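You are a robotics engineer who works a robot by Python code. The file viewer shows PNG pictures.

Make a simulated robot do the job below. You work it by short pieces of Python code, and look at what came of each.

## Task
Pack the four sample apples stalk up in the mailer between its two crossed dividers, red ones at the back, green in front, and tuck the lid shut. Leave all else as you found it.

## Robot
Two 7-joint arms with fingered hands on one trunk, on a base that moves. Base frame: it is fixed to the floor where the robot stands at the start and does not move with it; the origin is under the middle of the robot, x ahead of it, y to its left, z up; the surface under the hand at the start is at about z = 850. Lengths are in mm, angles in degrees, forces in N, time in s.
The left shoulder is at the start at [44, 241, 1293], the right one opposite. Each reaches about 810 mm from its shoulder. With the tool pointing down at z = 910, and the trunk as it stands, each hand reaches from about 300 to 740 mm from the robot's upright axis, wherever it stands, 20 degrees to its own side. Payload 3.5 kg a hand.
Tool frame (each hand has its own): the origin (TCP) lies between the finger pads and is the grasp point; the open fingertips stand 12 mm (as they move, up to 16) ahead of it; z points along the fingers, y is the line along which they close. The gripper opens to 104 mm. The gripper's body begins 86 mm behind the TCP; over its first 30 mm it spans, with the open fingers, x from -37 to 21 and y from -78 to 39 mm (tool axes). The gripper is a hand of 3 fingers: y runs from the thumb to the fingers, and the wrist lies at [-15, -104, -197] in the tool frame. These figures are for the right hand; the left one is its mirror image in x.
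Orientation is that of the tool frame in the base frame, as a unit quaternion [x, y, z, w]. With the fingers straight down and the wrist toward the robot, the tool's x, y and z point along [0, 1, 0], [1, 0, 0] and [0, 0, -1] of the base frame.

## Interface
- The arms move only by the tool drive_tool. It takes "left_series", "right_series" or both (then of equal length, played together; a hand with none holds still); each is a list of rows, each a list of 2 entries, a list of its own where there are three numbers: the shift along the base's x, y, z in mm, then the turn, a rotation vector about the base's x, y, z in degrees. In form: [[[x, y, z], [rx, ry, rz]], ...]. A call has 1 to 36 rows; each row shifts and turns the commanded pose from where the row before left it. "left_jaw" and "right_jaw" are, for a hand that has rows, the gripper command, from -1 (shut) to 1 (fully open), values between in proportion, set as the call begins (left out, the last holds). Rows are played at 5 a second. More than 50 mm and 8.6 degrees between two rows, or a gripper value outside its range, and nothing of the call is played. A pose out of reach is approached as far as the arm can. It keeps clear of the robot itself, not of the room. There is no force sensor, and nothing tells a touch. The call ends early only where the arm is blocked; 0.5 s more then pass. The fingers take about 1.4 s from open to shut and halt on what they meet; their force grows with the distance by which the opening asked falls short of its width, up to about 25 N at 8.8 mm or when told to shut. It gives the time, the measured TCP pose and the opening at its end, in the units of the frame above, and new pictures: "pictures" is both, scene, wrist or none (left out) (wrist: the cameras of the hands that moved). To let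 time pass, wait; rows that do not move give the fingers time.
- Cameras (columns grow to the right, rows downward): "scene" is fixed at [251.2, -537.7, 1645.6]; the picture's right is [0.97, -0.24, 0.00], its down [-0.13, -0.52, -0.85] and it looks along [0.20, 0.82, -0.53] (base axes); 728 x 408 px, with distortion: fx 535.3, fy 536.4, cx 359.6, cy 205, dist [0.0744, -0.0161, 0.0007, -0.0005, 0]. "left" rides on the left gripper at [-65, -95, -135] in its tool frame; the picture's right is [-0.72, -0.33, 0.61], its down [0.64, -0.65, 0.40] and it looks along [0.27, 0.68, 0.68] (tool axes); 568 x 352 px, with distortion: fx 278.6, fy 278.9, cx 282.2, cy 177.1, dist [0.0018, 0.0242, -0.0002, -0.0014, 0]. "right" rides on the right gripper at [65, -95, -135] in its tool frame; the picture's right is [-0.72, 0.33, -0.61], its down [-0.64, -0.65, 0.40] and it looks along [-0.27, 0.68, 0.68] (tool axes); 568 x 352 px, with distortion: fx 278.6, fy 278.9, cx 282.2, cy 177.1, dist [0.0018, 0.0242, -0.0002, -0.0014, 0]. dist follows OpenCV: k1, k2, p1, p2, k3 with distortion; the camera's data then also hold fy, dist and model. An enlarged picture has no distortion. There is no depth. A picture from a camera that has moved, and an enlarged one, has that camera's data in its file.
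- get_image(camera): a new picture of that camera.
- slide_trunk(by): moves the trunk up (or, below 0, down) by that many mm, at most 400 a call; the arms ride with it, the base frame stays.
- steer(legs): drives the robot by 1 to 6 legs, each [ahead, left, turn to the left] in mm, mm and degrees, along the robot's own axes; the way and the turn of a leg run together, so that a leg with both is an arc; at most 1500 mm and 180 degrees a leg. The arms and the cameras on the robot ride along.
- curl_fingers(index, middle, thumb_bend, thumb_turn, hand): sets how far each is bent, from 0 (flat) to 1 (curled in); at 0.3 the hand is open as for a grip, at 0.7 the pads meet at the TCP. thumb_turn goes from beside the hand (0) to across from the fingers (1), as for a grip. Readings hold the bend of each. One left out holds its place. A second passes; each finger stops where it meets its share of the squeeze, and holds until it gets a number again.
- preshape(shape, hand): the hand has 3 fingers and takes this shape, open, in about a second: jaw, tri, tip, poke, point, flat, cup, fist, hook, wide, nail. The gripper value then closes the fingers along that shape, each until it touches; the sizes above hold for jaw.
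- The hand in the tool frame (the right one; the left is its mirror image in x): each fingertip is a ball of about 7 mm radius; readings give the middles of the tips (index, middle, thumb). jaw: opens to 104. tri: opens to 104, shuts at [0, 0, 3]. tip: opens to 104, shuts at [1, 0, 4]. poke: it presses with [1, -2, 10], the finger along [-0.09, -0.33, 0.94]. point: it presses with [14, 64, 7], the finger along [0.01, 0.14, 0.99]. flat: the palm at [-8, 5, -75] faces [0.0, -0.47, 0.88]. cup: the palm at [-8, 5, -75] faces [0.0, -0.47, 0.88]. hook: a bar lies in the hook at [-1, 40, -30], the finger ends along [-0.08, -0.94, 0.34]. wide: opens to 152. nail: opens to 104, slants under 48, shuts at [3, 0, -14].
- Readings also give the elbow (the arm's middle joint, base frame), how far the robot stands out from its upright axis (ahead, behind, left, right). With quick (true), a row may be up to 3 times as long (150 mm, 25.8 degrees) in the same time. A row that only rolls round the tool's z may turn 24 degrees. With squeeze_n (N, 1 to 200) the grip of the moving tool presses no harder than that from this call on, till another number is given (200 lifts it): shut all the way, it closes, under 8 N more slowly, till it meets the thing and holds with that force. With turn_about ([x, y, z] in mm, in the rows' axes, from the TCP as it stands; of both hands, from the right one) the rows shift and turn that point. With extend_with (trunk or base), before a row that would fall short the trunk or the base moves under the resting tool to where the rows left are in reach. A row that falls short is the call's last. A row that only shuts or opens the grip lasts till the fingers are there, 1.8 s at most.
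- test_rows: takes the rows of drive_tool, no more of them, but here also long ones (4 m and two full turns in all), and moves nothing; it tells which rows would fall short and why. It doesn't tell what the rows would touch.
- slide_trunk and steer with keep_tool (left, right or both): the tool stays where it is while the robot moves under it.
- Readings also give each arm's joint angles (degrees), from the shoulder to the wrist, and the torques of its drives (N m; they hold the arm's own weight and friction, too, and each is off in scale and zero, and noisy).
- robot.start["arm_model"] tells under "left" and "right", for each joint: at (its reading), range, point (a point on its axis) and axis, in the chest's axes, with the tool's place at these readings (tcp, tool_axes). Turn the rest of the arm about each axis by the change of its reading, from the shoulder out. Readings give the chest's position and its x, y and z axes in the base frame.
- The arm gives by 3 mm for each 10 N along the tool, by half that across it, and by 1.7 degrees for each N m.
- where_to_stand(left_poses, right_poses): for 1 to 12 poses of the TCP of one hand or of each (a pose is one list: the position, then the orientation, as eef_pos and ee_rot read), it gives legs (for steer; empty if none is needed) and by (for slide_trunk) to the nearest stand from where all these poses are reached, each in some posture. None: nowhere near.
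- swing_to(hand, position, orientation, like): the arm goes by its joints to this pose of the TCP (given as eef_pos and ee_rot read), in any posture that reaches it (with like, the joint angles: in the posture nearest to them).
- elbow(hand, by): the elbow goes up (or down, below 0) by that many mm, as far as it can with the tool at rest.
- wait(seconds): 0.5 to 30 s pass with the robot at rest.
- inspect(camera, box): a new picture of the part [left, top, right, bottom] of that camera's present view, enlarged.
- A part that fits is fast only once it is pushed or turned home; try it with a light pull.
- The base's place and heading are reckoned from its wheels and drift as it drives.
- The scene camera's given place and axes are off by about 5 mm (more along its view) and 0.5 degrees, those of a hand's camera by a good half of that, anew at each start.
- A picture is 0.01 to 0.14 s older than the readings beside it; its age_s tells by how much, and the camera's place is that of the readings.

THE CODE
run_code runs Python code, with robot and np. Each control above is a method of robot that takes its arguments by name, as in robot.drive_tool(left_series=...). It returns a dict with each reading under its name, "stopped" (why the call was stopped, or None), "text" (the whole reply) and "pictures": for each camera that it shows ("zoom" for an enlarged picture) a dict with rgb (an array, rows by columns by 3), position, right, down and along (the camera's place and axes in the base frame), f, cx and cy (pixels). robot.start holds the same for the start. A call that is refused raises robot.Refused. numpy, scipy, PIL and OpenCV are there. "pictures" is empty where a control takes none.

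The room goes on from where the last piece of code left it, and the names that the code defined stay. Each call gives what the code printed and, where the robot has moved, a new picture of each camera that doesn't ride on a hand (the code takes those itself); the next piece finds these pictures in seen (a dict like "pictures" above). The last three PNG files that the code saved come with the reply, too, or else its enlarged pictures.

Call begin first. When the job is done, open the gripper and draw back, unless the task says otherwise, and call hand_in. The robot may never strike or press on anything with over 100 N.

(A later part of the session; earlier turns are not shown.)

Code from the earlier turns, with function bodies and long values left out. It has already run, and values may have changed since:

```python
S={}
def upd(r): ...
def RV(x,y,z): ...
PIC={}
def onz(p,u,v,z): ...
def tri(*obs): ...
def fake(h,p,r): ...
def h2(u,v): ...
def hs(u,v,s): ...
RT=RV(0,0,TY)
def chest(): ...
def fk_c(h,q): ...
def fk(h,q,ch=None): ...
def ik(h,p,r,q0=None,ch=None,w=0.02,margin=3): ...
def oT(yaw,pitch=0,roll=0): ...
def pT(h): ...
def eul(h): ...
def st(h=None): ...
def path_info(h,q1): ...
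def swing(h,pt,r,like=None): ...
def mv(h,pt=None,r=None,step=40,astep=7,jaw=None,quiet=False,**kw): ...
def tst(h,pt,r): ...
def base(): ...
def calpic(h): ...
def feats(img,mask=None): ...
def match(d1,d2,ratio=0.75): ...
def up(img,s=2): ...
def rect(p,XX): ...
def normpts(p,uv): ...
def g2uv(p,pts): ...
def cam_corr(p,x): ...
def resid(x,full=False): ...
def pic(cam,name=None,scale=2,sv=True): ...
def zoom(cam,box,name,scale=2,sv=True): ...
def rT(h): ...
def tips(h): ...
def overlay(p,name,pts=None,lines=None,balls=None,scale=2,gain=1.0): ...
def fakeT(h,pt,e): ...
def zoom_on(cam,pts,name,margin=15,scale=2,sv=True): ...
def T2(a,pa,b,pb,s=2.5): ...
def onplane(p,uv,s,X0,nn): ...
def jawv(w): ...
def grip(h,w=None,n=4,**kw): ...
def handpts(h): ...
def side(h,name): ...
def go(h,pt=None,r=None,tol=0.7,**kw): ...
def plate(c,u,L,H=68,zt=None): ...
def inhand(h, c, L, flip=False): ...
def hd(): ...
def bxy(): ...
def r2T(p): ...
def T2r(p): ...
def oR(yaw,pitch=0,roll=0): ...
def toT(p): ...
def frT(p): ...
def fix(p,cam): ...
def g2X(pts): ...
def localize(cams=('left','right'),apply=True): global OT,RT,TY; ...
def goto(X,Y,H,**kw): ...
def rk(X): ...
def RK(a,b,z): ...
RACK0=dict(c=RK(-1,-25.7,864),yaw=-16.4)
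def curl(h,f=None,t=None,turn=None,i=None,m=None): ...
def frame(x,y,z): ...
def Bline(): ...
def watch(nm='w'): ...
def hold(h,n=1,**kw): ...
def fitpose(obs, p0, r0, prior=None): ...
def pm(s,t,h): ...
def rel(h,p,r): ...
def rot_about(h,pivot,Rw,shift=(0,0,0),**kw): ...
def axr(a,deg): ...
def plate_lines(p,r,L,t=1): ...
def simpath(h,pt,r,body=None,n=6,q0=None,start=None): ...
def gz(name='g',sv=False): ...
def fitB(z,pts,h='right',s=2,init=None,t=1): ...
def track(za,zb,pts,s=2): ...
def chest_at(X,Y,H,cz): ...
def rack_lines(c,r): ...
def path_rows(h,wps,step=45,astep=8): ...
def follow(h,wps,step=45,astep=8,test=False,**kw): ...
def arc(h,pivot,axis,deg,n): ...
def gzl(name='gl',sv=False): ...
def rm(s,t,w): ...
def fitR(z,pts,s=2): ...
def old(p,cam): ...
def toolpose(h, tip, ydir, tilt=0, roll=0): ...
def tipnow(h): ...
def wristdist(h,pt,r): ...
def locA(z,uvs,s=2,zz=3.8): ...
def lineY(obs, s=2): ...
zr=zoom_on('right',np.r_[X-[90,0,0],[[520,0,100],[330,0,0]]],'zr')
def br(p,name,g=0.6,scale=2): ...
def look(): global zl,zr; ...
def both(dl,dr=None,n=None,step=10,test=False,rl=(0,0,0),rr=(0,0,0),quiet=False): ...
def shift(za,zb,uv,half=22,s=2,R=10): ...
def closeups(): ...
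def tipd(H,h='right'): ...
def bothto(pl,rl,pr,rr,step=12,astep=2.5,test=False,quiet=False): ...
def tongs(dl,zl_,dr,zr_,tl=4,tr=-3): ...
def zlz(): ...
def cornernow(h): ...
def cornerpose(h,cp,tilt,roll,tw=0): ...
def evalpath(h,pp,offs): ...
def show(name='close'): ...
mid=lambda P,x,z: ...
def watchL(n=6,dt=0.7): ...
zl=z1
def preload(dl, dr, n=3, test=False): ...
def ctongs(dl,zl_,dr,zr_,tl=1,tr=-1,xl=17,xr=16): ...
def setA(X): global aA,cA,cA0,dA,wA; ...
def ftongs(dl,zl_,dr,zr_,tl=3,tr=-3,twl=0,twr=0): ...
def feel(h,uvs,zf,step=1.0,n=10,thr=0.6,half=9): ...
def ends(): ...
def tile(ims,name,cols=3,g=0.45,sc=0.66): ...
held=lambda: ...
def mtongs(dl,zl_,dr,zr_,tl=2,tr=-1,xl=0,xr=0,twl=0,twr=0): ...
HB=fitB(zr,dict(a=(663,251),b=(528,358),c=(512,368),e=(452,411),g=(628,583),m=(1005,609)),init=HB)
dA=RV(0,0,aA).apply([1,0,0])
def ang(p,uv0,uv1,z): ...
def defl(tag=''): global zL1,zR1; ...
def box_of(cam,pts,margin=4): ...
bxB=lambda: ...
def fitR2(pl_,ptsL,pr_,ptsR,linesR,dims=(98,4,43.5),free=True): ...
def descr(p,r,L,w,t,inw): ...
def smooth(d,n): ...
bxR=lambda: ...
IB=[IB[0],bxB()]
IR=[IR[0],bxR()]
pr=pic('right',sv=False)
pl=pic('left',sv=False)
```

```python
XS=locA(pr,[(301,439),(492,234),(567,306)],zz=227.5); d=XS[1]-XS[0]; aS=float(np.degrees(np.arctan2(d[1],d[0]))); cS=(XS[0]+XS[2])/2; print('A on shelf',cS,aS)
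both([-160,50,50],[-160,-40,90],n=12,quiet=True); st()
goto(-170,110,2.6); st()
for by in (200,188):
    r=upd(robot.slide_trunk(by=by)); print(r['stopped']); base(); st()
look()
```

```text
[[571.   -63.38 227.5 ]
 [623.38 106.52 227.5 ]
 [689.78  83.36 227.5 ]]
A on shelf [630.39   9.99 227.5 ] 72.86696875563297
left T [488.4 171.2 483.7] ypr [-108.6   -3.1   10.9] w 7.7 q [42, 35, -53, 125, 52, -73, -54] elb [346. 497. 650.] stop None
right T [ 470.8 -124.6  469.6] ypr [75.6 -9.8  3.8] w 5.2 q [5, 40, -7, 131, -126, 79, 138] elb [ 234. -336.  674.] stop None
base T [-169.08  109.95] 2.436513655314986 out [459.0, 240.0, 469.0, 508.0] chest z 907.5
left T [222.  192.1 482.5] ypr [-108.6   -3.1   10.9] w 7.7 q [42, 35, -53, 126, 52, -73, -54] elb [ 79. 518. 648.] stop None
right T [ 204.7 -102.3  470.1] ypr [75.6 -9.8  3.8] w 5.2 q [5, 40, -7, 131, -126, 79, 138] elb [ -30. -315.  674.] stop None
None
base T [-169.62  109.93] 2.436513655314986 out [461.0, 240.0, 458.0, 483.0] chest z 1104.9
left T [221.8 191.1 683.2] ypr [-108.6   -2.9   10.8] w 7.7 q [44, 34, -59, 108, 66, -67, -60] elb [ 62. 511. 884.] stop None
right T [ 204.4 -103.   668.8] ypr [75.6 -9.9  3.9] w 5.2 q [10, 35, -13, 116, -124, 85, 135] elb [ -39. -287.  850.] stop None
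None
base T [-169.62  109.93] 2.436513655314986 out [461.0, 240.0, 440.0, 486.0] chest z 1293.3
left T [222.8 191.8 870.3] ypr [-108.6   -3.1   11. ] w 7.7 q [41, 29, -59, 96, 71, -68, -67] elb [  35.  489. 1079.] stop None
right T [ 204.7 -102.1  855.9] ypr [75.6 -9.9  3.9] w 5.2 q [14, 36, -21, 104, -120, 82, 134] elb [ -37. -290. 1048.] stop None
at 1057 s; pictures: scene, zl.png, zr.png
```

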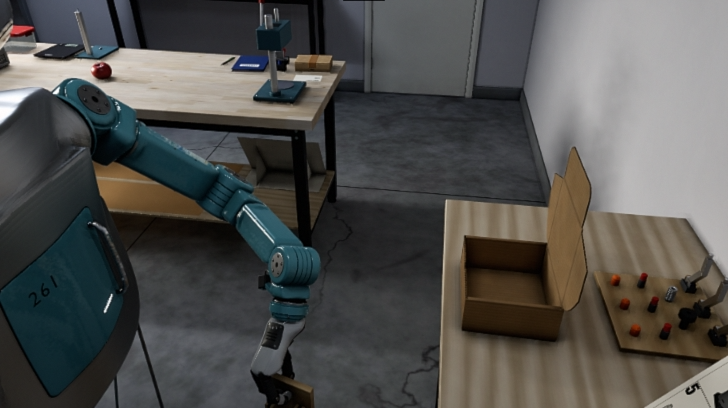

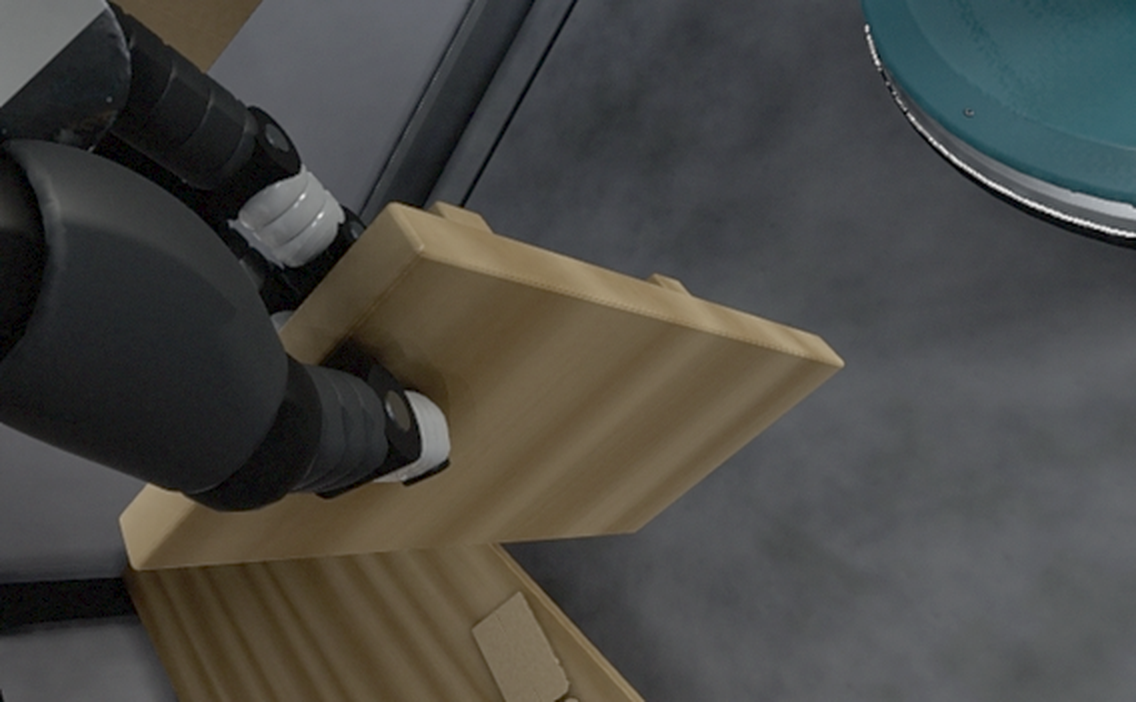

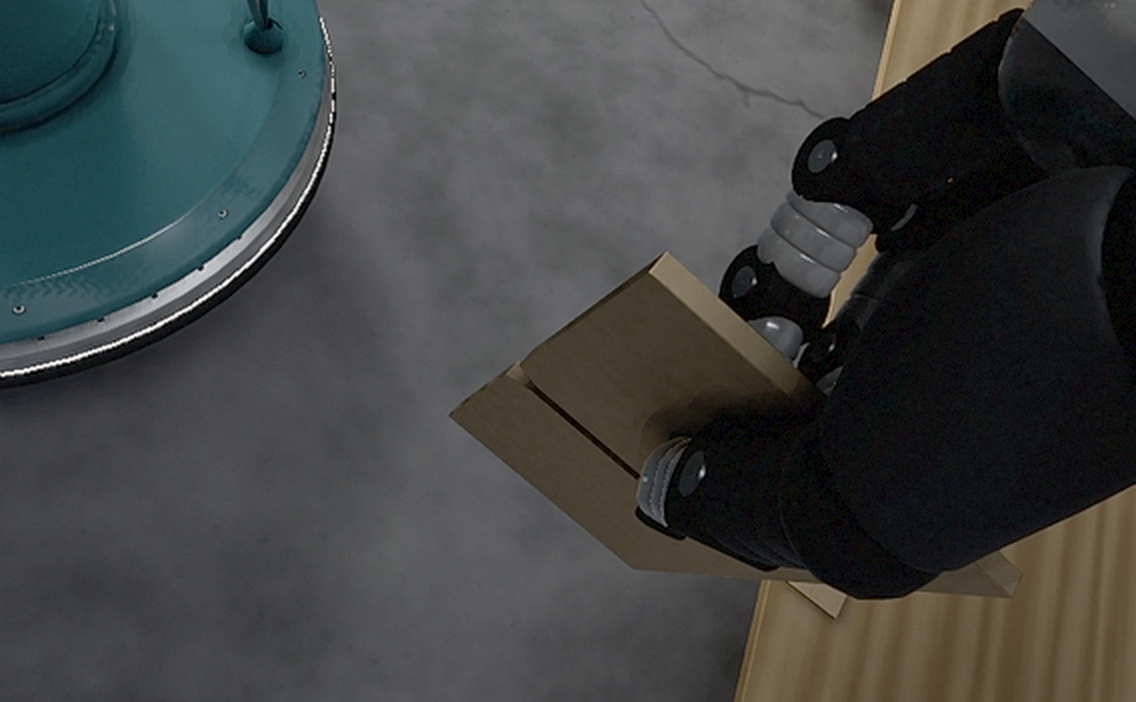

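```python
def rm(a,b,c): return np.array([a*98.5,b*5.7,c*43.8])
HR_=fitR(zl,dict(a=(425,255),a2=(394,202),b=(845,363),c=(636,531),d=(135,571)))
HB=fitB(zr,dict(a=(650,270),b=(522,362),c=(505,374),e=(449,415),g=(634,568),m=(1010,597)),init=HB); tipd(HB)
b=bxy()
pL=b+RV(0,0,hd()).apply([520,200,0]); pL[2]=1110; pR=b+RV(0,0,hd()).apply([520,-200,0]); pR[2]=1080
both([70,70,100],[70,0,110],n=8,quiet=True)
bothto(pL,oR(-20,0),pR,oR(20,0),step=25,astep=5,test=True)
bothto(pL,oR(-20,0),pR,oR(20,0),step=25,astep=5); base()
```

```text
fit rms 0.45 max 0.7
rack in hand: centre [-8.89 -0.03 74.31] long [-0.19  0.08  0.98] width [-0.98  0.03 -0.19] tip [-27.32   7.7  170.25]
fit rms 0.52 max 0.9
in hand: centre [-4.82 -9.26 37.57] long [-0.09  0.19  0.98] width [0.99 0.12 0.07] tip [-12.22   6.46 116.69]
tips (s along, n, w) [[-46.6, -8.3, 5.8], [-60.6, -7.8, -9.9], [-36.1, 8.7, 1.9]]
every row is in reach
left fingertips at the last pose, as now bent (base frame): [[439.0, 159.0, 1109.0], [450.0, 174.0, 1110.0], [428.0, 178.0, 1105.0]]
right fingertips at the last pose, as now bent (base frame): [[290.0, -201.0, 1090.0], [284.0, -215.0, 1104.0], [276.0, -204.0, 1076.0]]
rows 19 time 4.3 [] gap [-17.02 395.63  29.  ]
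left T [ 341.9  329.6 1109.5] ypr [-17.6   0.3  -0.2] w 7.8 q [59, 40, -40, 109, 52, -88, 27] elb [  63.  542. 1174.] stop None
right T [ 358.9  -66.  1080.5] ypr [22.4  0.3  0. ] w 5.1 q [40, 6, -2, 109, -161, 108, 172] elb [  82. -147. 1066.] stop None
base T [-169.66  110.03] 2.436513655314986 out [573.0, 240.0, 497.0, 321.0] chest z 1295.2
at 1063 s; pictures: scene
```

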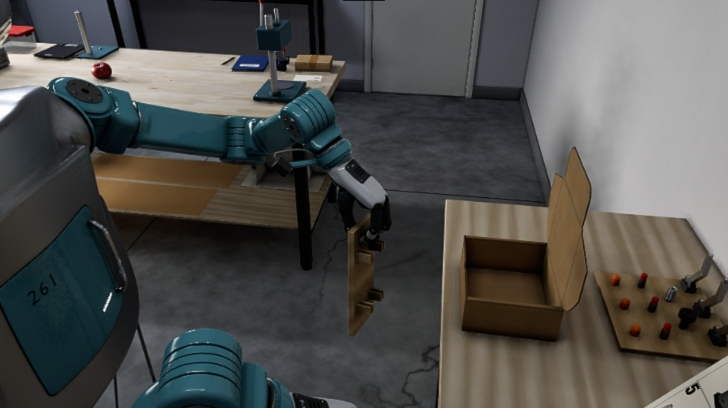

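```python
both([0,-40,0],[0,30,0],quiet=True)
goto(50,75,0); st()
localize(); base(); st()
pl=PIC['loc_left']; pr=PIC['loc_right']; br(pl,'left',g=0.8); br(pr,'right',g=0.8)
```

```text
rows 4 time 1.3 ['right hand out of reach, approached as far as the arm can: row 4 (row 4: joint 5, 7 at its end (1 is at the shoulder); short by 9.0 mm and 1.0 degrees)'] gap [-16.95 336.94  30.4 ]
left T [ 342.  290. 1110.] ypr [-17.7   0.3   0. ] w 7.8 q [61, 34, -43, 109, 48, -91, 31] elb [  86.  515. 1166.] stop None
right T [ 358.9  -46.9 1079.6] ypr [23.   0.3 -0.2] w 5.1 q [40, 4, -4, 109, -164, 108, 173] elb [  85. -129. 1065.] stop None
base T [45.91 76.86] 0.03651365531498385 out [572.0, 240.0, 469.0, 306.0] chest z 1294.1
left T [ 568.8  233.1 1109.6] ypr [-20.1   0.2  -0.1] w 7.8 q [61, 34, -43, 109, 48, -91, 31] elb [ 323.  476. 1167.] stop None
right T [ 572.  -102.1 1078.3] ypr [20.5  0.2 -0.2] w 5.1 q [40, 4, -4, 109, -164, 108, 173] elb [ 293. -180. 1065.] stop None
drift [-3.53 -0.27  0.69 -1.3 ] n [2302, 2298] rms 0.2182927740968796
base T [42.38 76.59] 0.7232234755831541 out [572.0, 240.0, 469.0, 306.0] chest z 1294.1
left T [ 563.3  239.1 1109.6] ypr [-19.4   0.2  -0.1] w 7.8 q [61, 34, -43, 109, 48, -91, 31] elb [ 314.  479. 1167.] stop None
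right T [ 570.5  -96.1 1078.3] ypr [21.1  0.2 -0.2] w 5.1 q [40, 4, -4, 109, -164, 108, 173] elb [ 293. -177. 1065.] stop None
at 1067 s; pictures: scene, left.png, right.png
```

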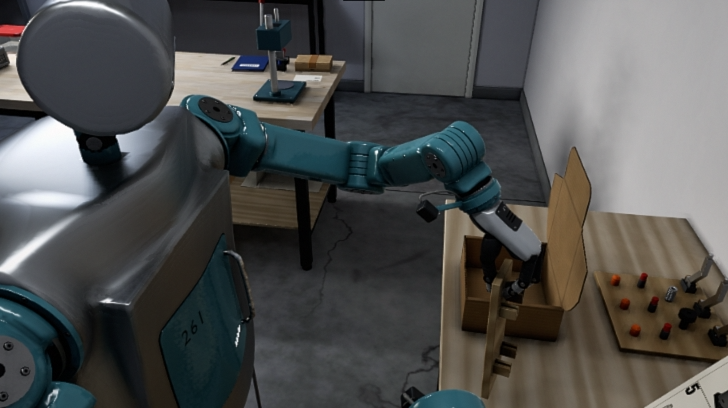

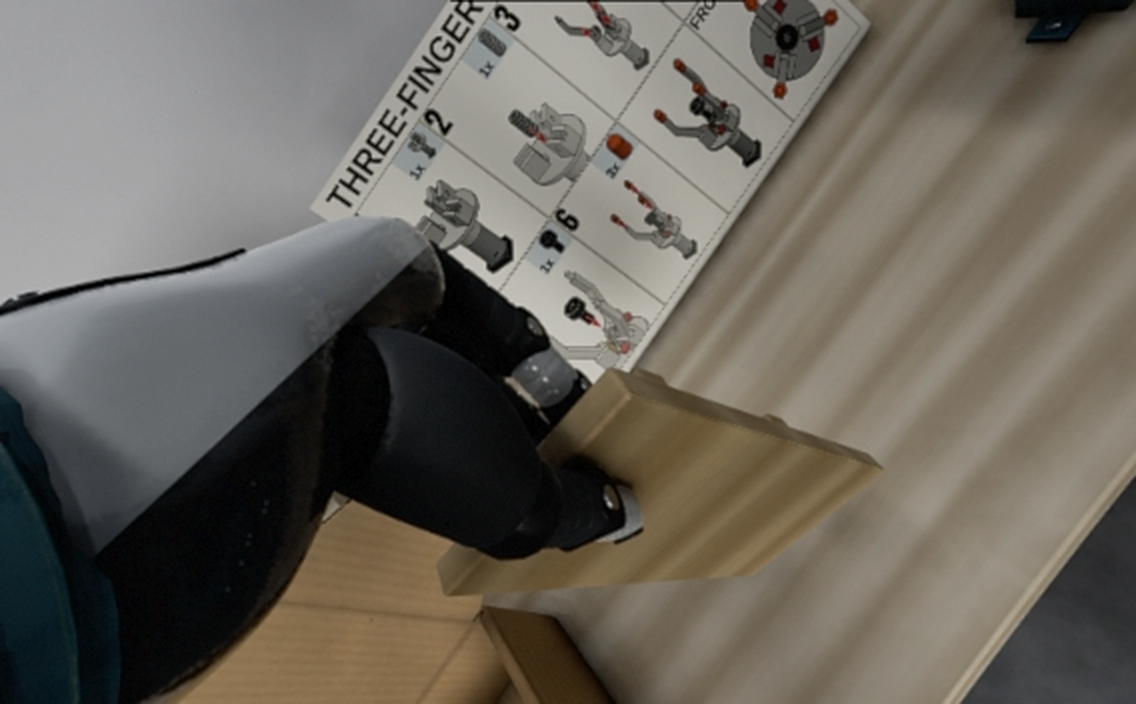

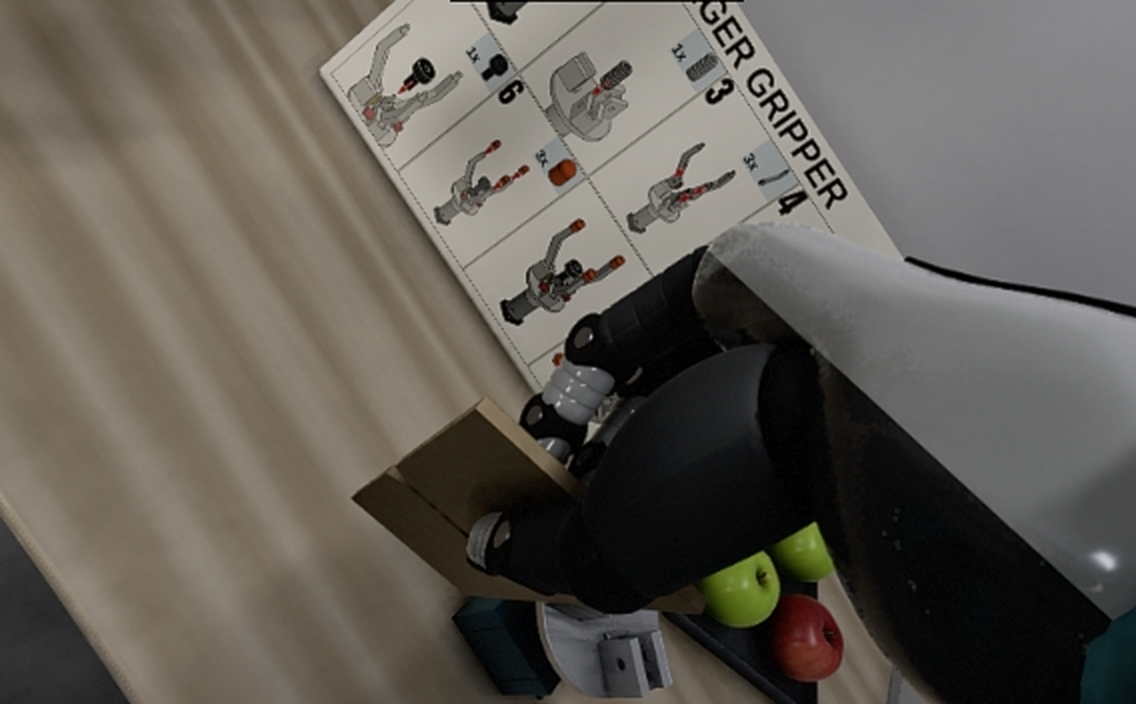

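```python
print(RACK0)
uK=RV(0,0,-16.4).apply([1,0,0]); cK=np.array([614.4,-24.2,855.])
sl=(cK[0]-98.5*uK[0]-437)/uK[0]; pivK=cK+uK*(98.5-sl); print('slide',sl,'pivot',pivK)
def rackpose(phi,dz=0.0,piv=None):
    piv=pivK if piv is None else piv
    side_=np.cross(uK,[0,0,1.]); Rp=axr(-side_,phi)*frame(uK,np.array([0,0,1.]),side_)
    Rt=Rp*HR_[1].inv(); return piv+[0,0,dz]-Rt.apply(HR_[0]+HR_[1].apply([98.5,-5.7,0])),RT*Rt
for phi in (90,60,30,0): print(phi,rackpose(phi)[0],(RT.inv()*rackpose(phi)[1]).apply([0,0,1]))
```

```text
{'c': array([614.44, -24.24, 864.  ]), 'yaw': -16.4}
slide 86.4238150471583 pivot [625.98 -27.61 855.  ]
90 [ 635.45  -36.07 1027.92] [-0.02  0.2  -0.98]
60 [ 551.04  -11.23 1010.49] [ 0.46  0.06 -0.88]
30 [486.29   7.83 951.39] [ 0.83 -0.05 -0.55]
0 [458.56  15.99 866.47] [ 0.99 -0.09 -0.07]
at 1067 s; pictures: none, as the robot has not moved
```

```python
for (X,Y,H,cz) in ((-75,-80,-10,1225),(-60,-20,-16,1225),(-50,50,-25,1225),(-50,50,-25,1165)):
    ch=chest_at(X,Y,H,cz); q=np.array(S['left_joint angles'],float); print((X,Y,H,cz))
    for phi in (90,70,50,30,15,0):
        p_,r_=rackpose(phi); q,e=ik('left',frT(p_),r_,q,ch); pts=toT(fk('left',q,ch)[2])
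        print('  ',phi,q.round().astype(int).tolist(),round(e,1),'elb',pts[3].round(),'wr',pts[5].round())
```

```text
(-75, -80, -10, 1225)
   90 [83, 11, -53, 52, 36, -80, 18] 0.0 elb [ 325.  131. 1167.] wr [ 544.  -30. 1232.]
   70 [63, 29, -51, 98, 19, -80, 38] 0.0 elb [ 285.  228. 1087.] wr [ 425.    5. 1183.]
   50 [44, 38, -53, 118, -11, -70, 55] 0.0 elb [ 220.  284. 1033.] wr [ 329.   33. 1094.]
   30 [29, 42, -61, 116, -55, -63, 86] 0.0 elb [ 162.  309. 1006.] wr [268.  51. 976.]
   15 [27, 38, -71, 99, -84, -71, 112] 0.0 elb [150. 293. 988.] wr [250.  56. 878.]
   0 [28, 27, -77, 69, -101, -88, 134] 0.0 elb [153. 237. 963.] wr [257.  54. 777.]
(-60, -20, -16, 1225)
   90 [80, 15, -53, 61, 34, -86, 27] 0.0 elb [ 359.  166. 1156.] wr [ 544.  -30. 1232.]
   70 [64, 29, -54, 102, 16, -87, 45] 0.0 elb [ 331.  251. 1088.] wr [ 425.    5. 1183.]
   50 [48, 38, -60, 121, -15, -82, 62] 0.0 elb [ 281.  304. 1041.] wr [ 329.   33. 1094.]
   30 [36, 40, -73, 118, -54, -79, 86] 0.0 elb [ 237.  327. 1011.] wr [268.  51. 976.]
   15 [32, 36, -81, 101, -79, -85, 106] 0.0 elb [219. 311. 990.] wr [250.  56. 878.]
   0 [31, 25, -86, 71, -92, -98, 126] 0.0 elb [208. 258. 963.] wr [257.  54. 777.]
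(-50, 50, -25, 1225)
   90 [78, 19, -52, 67, 31, -91, 34] 0.0 elb [ 397.  192. 1148.] wr [ 544.  -30. 1232.]
   70 [64, 31, -55, 105, 14, -94, 52] 0.0 elb [ 379.  265. 1091.] wr [ 425.    5. 1183.]
   50 [51, 37, -65, 122, -17, -94, 68] 0.0 elb [ 346.  309. 1049.] wr [ 329.   33. 1094.]
   30 [41, 38, -81, 117, -53, -94, 86] 0.0 elb [ 311.  325. 1015.] wr [268.  51. 976.]
   15 [37, 33, -89, 100, -73, -99, 102] 0.0 elb [289. 310. 990.] wr [250.  56. 878.]
   0 [34, 22, -93, 71, -84, -108, 120] 0.0 elb [263. 263. 964.] wr [257.  54. 777.]
(-50, 50, -25, 1165)
   90 [86, 20, -50, 73, 34, -100, 34] 0.0 elb [ 419.  190. 1112.] wr [ 544.  -30. 1232.]
   70 [73, 31, -52, 110, 19, -103, 51] 0.0 elb [ 407.  255. 1057.] wr [ 425.    5. 1183.]
   50 [61, 38, -64, 131, -9, -103, 64] 0.0 elb [ 381.  297. 1015.] wr [ 329.   33. 1094.]
   30 [51, 40, -83, 130, -48, -102, 78] 0.0 elb [348. 319. 977.] wr [268.  51. 976.]
   15 [45, 37, -93, 116, -71, -105, 91] 0.0 elb [327. 315. 952.] wr [250.  56. 878.]
   0 [42, 30, -97, 92, -84, -111, 107] 0.0 elb [308. 286. 927.] wr [257.  54. 777.]
at 1067 s; pictures: none, as the robot has not moved
```

```python
goto(-60,-20,-16); r=upd(robot.slide_trunk(by=-60)); base(); st()
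mv('right',pT('right')+[0,-30,50],quiet=True)
p_,r_=rackpose(85,20); tst('left',p_,r_); go('left',p_,r_,step=20,astep=4)
p_,r_=rackpose(80,3); go('left',p_,r_,step=8,astep=3)
look()
```

```text
base T [-56.2  -19.52] -16.176776524416844 out [572.0, 240.0, 469.0, 305.0] chest z 1294.0
base T [-56.53 -19.77] -16.176776524416844 out [571.0, 240.0, 457.0, 301.0] chest z 1233.9
left T [ 486.2  -13.3 1049.9] ypr [-36.2   0.3   0.1] w 7.8 q [58, 31, -37, 112, 45, -96, 29] elb [ 318.  272. 1087.] stop None
right T [ 395.3 -335.9 1019.8] ypr [ 4.4  0.5 -0.1] w 5.0 q [40, 3, -4, 113, -164, 110, 173] elb [ 114. -330.  998.] stop None
every row is in reach
left fingertips at the last pose, as now bent (base frame): [[553.0, -289.0, 1046.0], [564.0, -276.0, 1051.0], [543.0, -270.0, 1044.0]]
left T [ 621.1  -33.  1048.1] ypr [-17.9   0.5  11.2] w 7.7 q [74, 16, -47, 74, 26, -90, 29] elb [ 354.  187. 1136.] stop None
left T [ 606.9  -27.5 1030.9] ypr [-18.1   5.5  11.3] w 7.7 q [68, 20, -47, 85, 22, -89, 34] elb [ 343.  209. 1109.] stop None
at 1077 s; pictures: scene, zl.png, zr.png
```

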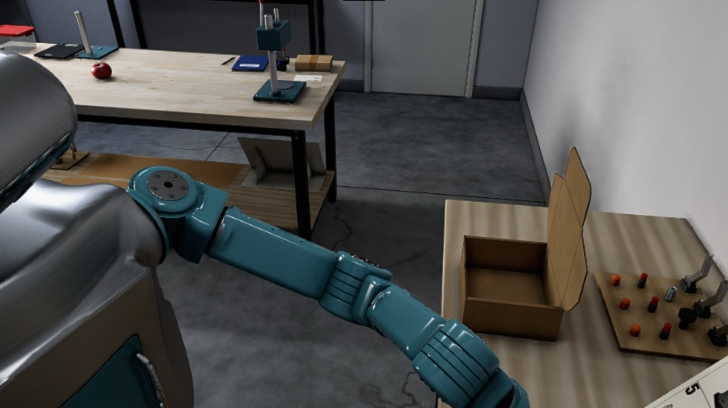

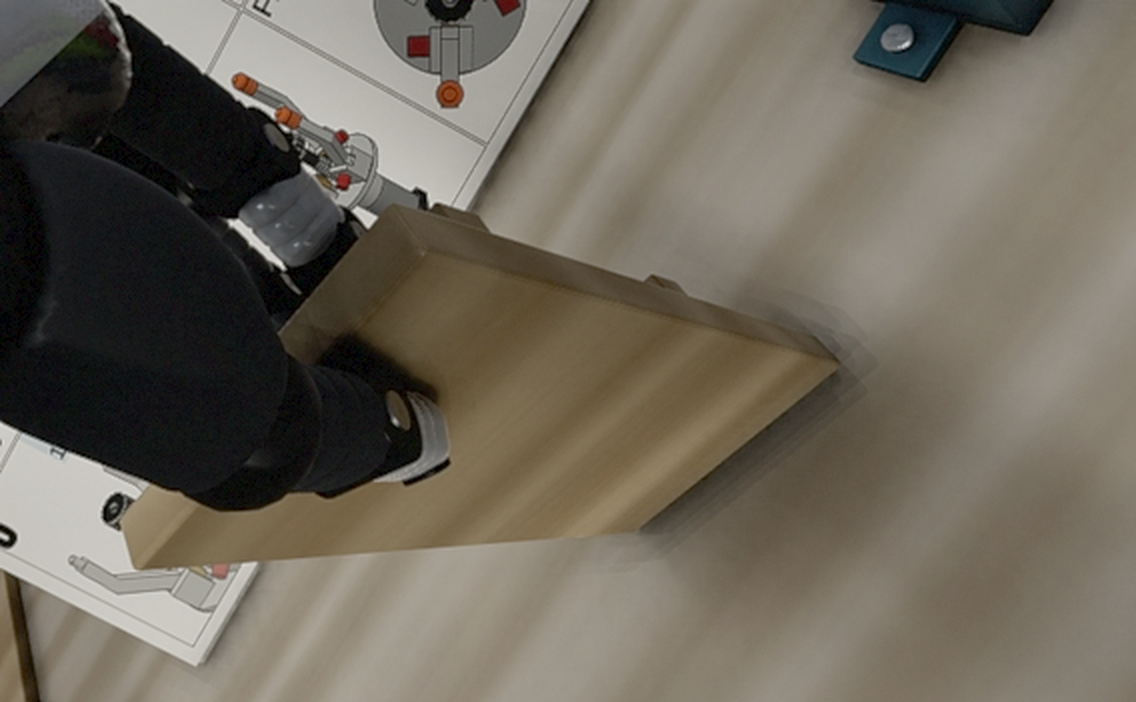

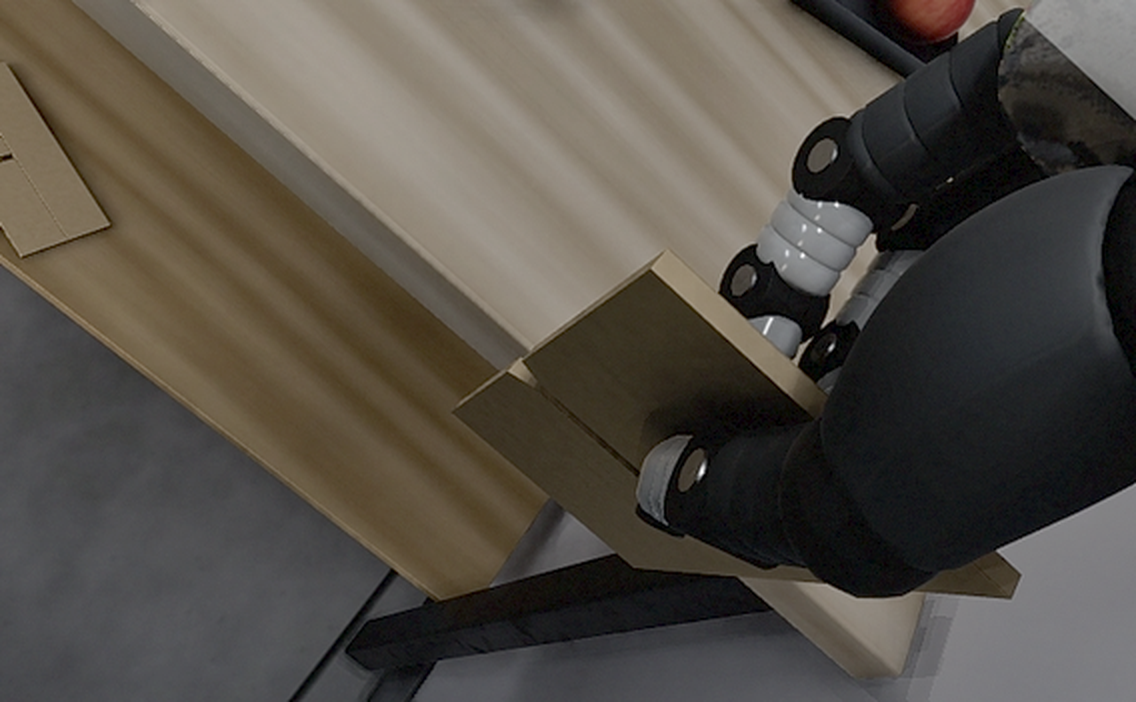

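```python
wps=[rackpose(phi,1.5+1.5*phi/80) for phi in np.linspace(76,12,17)]
follow('left',wps,test=True)
follow('left',wps[:8]); z_=zlz(); br(z_,'zl0')
follow('left',wps[8:]); print(tips('left'),S['left_joint torques'])
pl=pic('left',sv=False); br(pl,'left',g=0.7); pr=pic('right',sv=False); br(pr,'right',g=0.7)
```

```text
every row is in reach
left fingertips at the last pose, as now bent (base frame): [[428.0, -183.0, 907.0], [436.0, -167.0, 908.0], [430.0, -175.0, 887.0]]
left T [521.7  -0.8 993.6] ypr [-18.3  37.5  12. ] w 7.7 q [40, 36, -56, 122, -21, -79, 60] elb [ 262.  308. 1029.] stop None
left T [464.3  12.9 904.5] ypr [-21.2  73.4  15.6] w 7.7 q [22, 31, -71, 94, -89, -80, 110] elb [183. 301. 972.] stop None
[[465.58   6.01 906.42]
 [466.78  24.12 908.04]
 [464.6   14.35 887.45]] [7.8, 2.1, 2.29, 4.35, -0.92, -0.49, 0.08]
at 1081 s; pictures: scene, zl0.png, left.png, right.png
```

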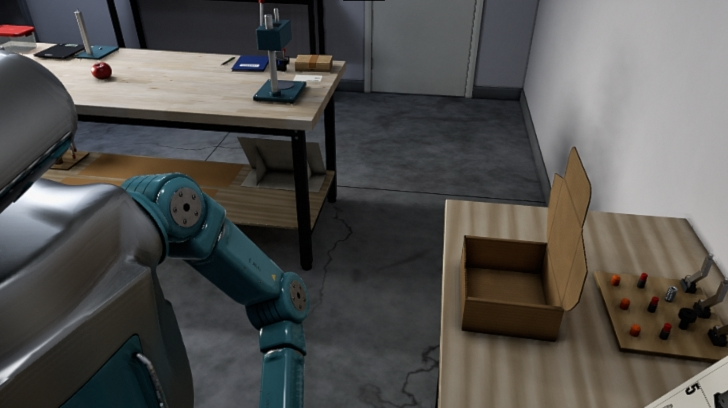

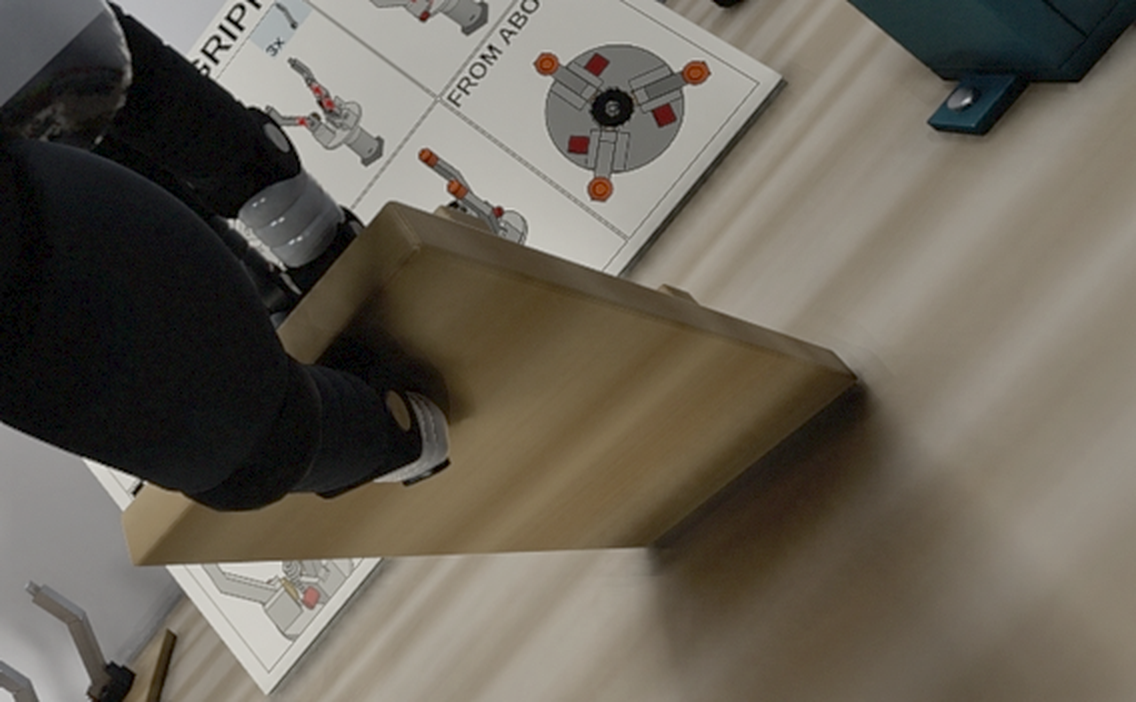

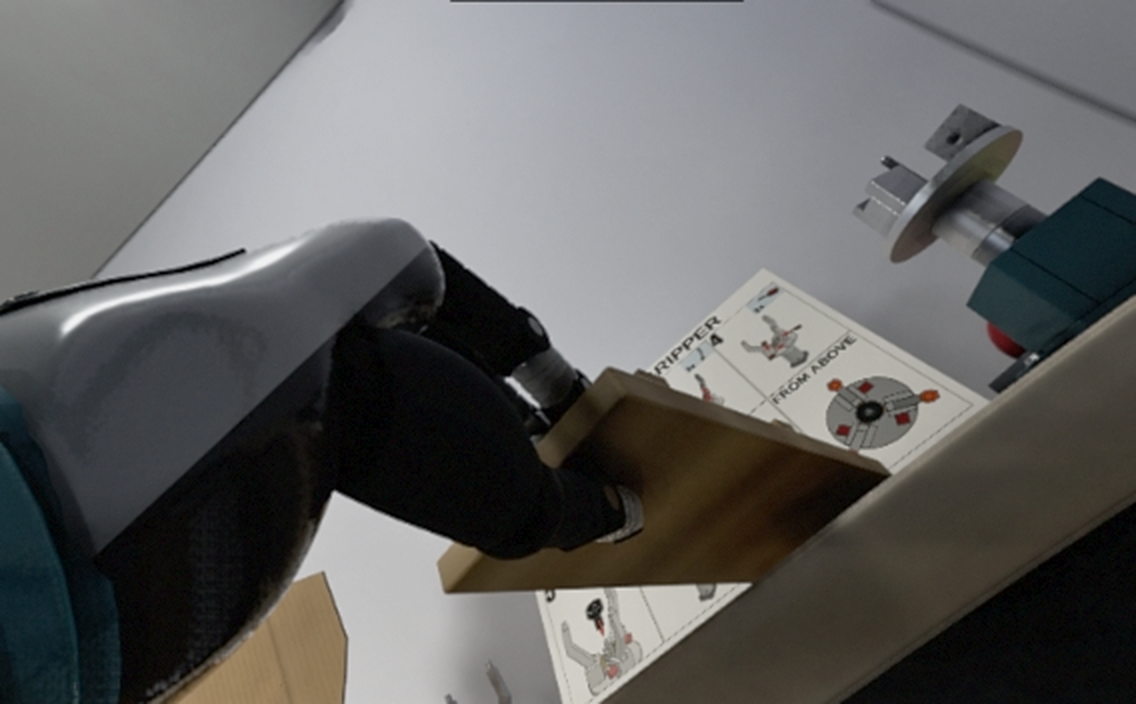

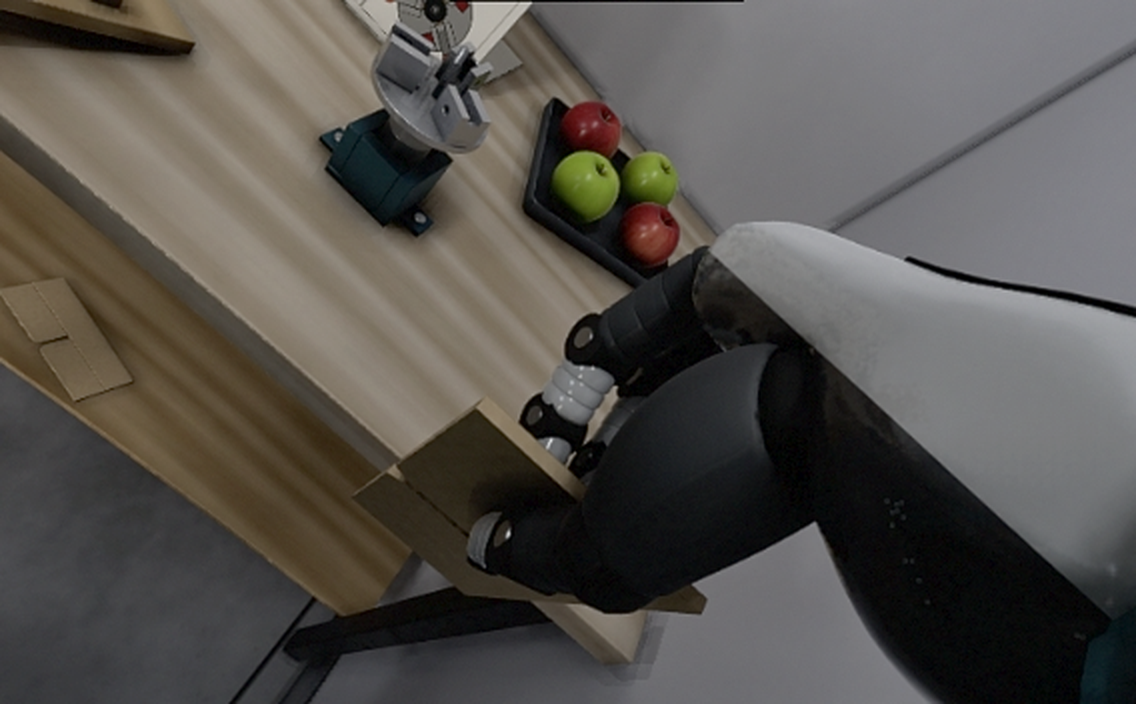

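```python
print('table edge',onz(pl,*hs(612,700,2),855),onz(pl,*hs(1136,298,2),855),pl['position'])
follow('left',[rackpose(phi,1.2) for phi in (9,6,4,2,0.7,0)]); print(tips('left'),S['left_joint torques'])
hold('left',1,squeeze_n=8); curl('left',f=0.66); grip('left',34,n=3)
mv('left',pT('left')-uK*60,step=10)
pl=pic('left',sv=False); br(pl,'left',g=0.7); pr=pic('right',sv=False); br(pr,'right',g=0.7)
```

```text
table edge [1217.97  391.66  855.  ] [ 759.5  -268.96  855.  ] [302.53 -32.09 848.6 ]
left T [458.3  15.5 866.9] ypr [-38.9  85.2  33.1] w 7.7 q [23, 22, -74, 68, -102, -91, 129] elb [180. 257. 957.] stop None
[[459.12   8.74 869.4 ]
 [460.17  26.9  870.29]
 [462.12  16.05 850.22]] [8.72, 1.06, 1.3, 3.42, -0.79, -0.79, 0.14]
left curl {'index': 0.66, 'middle': 0.66} [[-7.0, 14.0, 3.1], [12.6, 12.7, 3.7], [1.4, -19.0, 5.7]] [0.66, 0.66, 0.69, 1.0]
left w 34.3 [[-5.6, 24.2, 3.9], [11.3, 23.6, 4.3], [-0.2, -25.9, 3.4]] [0.57, 0.57, 0.57, 1.0] None
left T [399.7  32.5 868. ] ypr [-38.9  85.3  33.2] w 33.6 q [17, 26, -75, 77, -106, -96, 124] elb [153. 283. 955.] stop None
at 1088 s; pictures: scene, left.png, right.png
```

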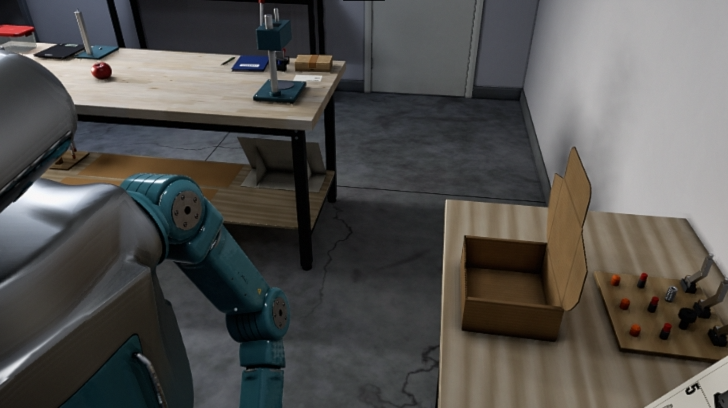

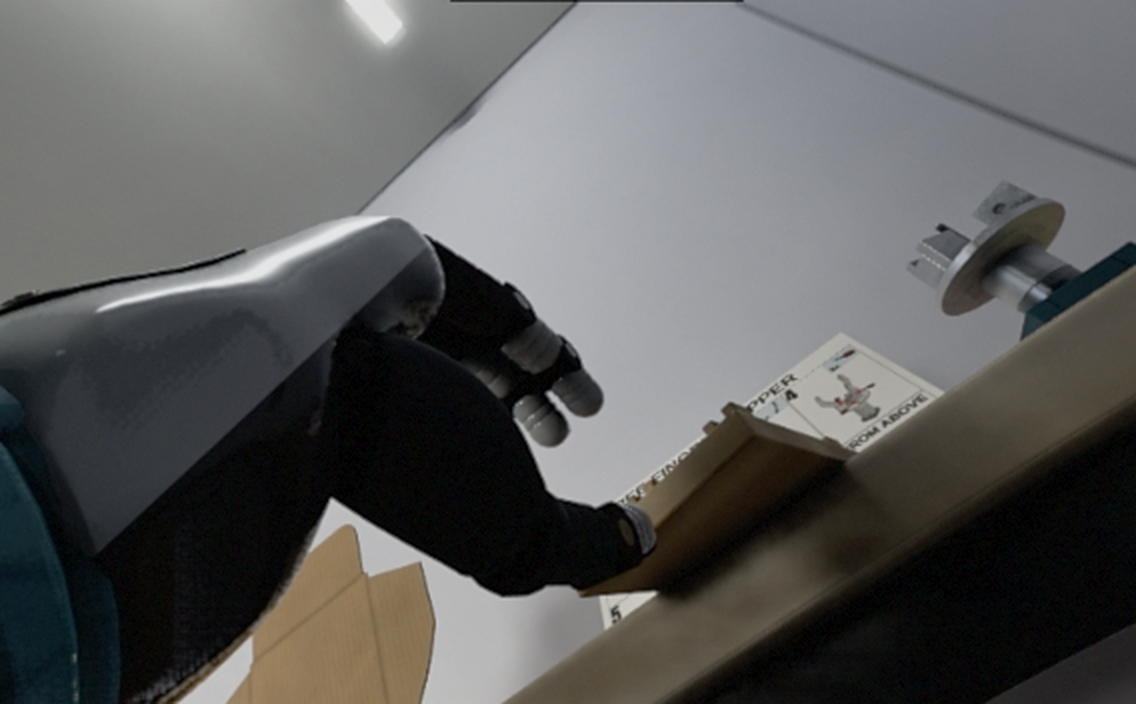

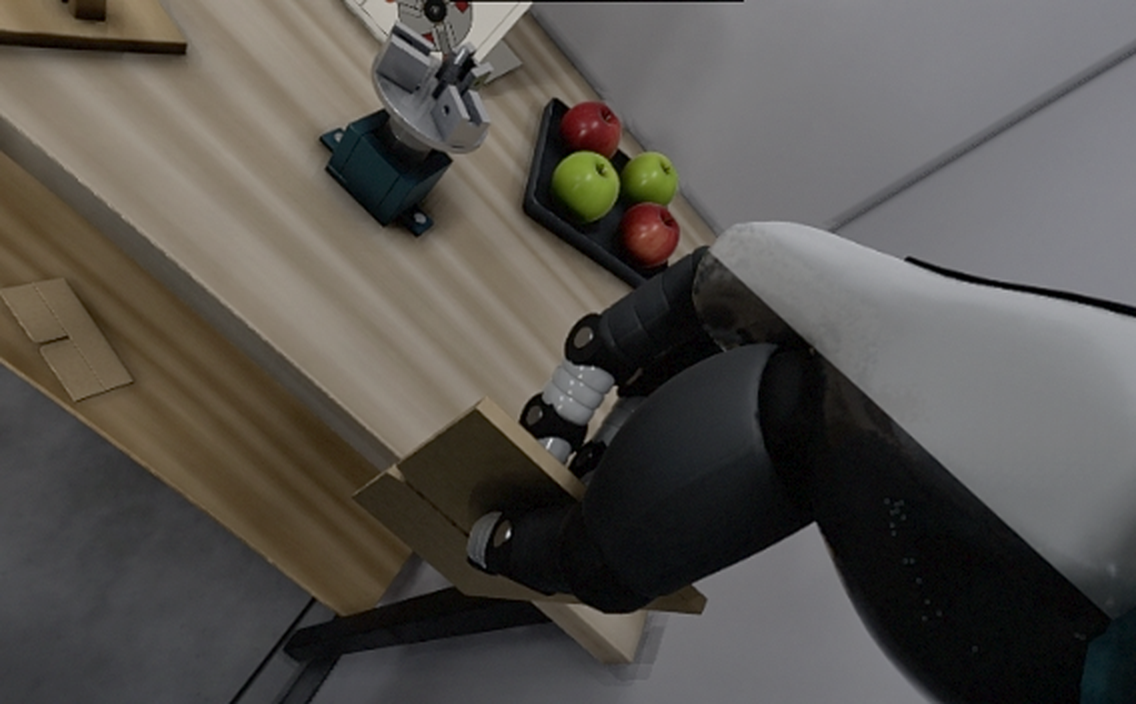

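```python
mv('left',[400,35,960],oT(-30,60,5),jaw=1)
tst('left',[500,20,990],oT(-106.4,0)); mv('left',[470,30,1000],oT(-70,20)); mv('left',[525,5,960],oT(-106.4,0))
pl=pic('left',sv=False); br(pl,'left',g=0.7)
cK0=pivK-uK*98.5
sideK=np.cross(uK,[0,0,1.])
def krect(c,u,z=866.4): 
    s=np.cross(u,[0,0,1.]); return [[c[0]+a*98.5*u[0]+b*43.8*s[0],c[1]+a*98.5*u[1]+b*43.8*s[1],z] for a,b in ((-1,-1),(1,-1),(1,1),(-1,1),(-1,-1))]
overlay(pl,'left',lines=[krect(cK0,uK),krect(cK,uK)],gain=1.3)
```

```text
left T [400.8  35.1 959.2] ypr [-29.8  59.4   5.2] w 97.1 q [21, 57, -73, 129, -74, -65, 104] elb [ 187.  410. 1054.] stop None
every row is in reach
left fingertips at the last pose, as now bent (base frame): [[423.0, -227.0, 988.0], [435.0, -238.0, 988.0], [503.0, -141.0, 989.0]]
left T [470.4  30.9 999.7] ypr [-70.2  20.5   0.1] w 97.1 q [91, 68, -100, 112, 103, -21, -24] elb [ 276.  419. 1214.] stop None
left T [526.    4.8 960.2] ypr [-106.4    0.3   -0.2] w 97.1 q [88, 36, -90, 66, 122, -67, -71] elb [ 355.  279. 1195.] stop None
at 1095 s; pictures: scene, left.png
```

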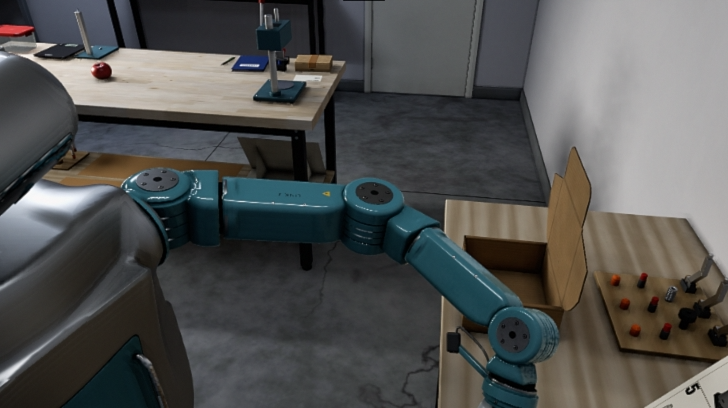

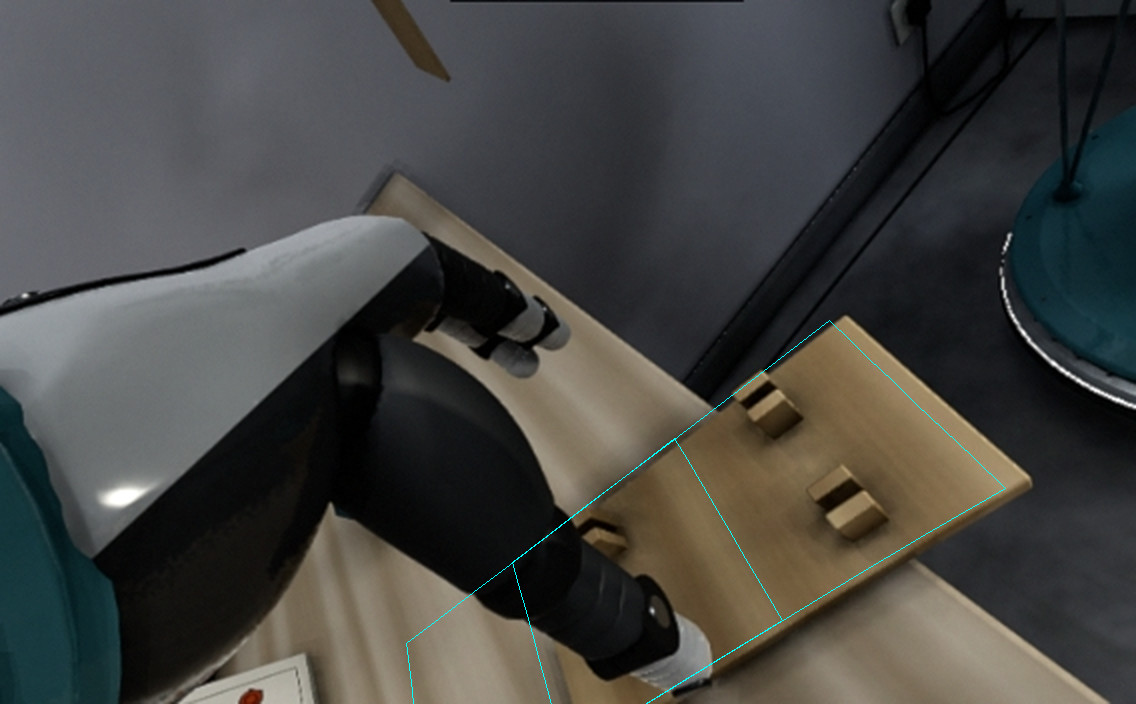

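```python
import inspect as _ins
print(cK,uK,cK0)
st()
```

```text
[614.4 -24.2 855. ] [ 0.96 -0.28  0.  ] [531.49   0.2  855.  ]
left T [526.    4.8 960.2] ypr [-106.4    0.3   -0.2] w 97.1 q [88, 36, -90, 66, 122, -67, -71] elb [ 355.  279. 1195.] stop None
right T [ 395.6 -367.8 1067.7] ypr [ 4.9  0.9 -0.2] w 4.7 q [49, 6, 0, 110, -159, 115, 172] elb [ 140. -360. 1029.] stop None
at 1095 s; pictures: none, as the robot has not moved
```

```python
ps=pic('scene','sc')
pl=pic('left','pl',sv=False)
cKn=np.array([522.5,3,855.])
overlay(pl,'pl',lines=[krect(cKn,uK),krect(cK,uK)])
base()
print(S['text'])
```

```text
base T [-56.53 -19.77] -16.176776524416844 out [615.0, 240.0, 460.0, 323.0] chest z 1233.2
Traceback (most recent call last):
  File "code217", line 6, in <module>
    print(S['text'])
          ~^^^^^^^^
KeyError: 'text'
at 1098 s; pictures: sc.png, pl.png
```

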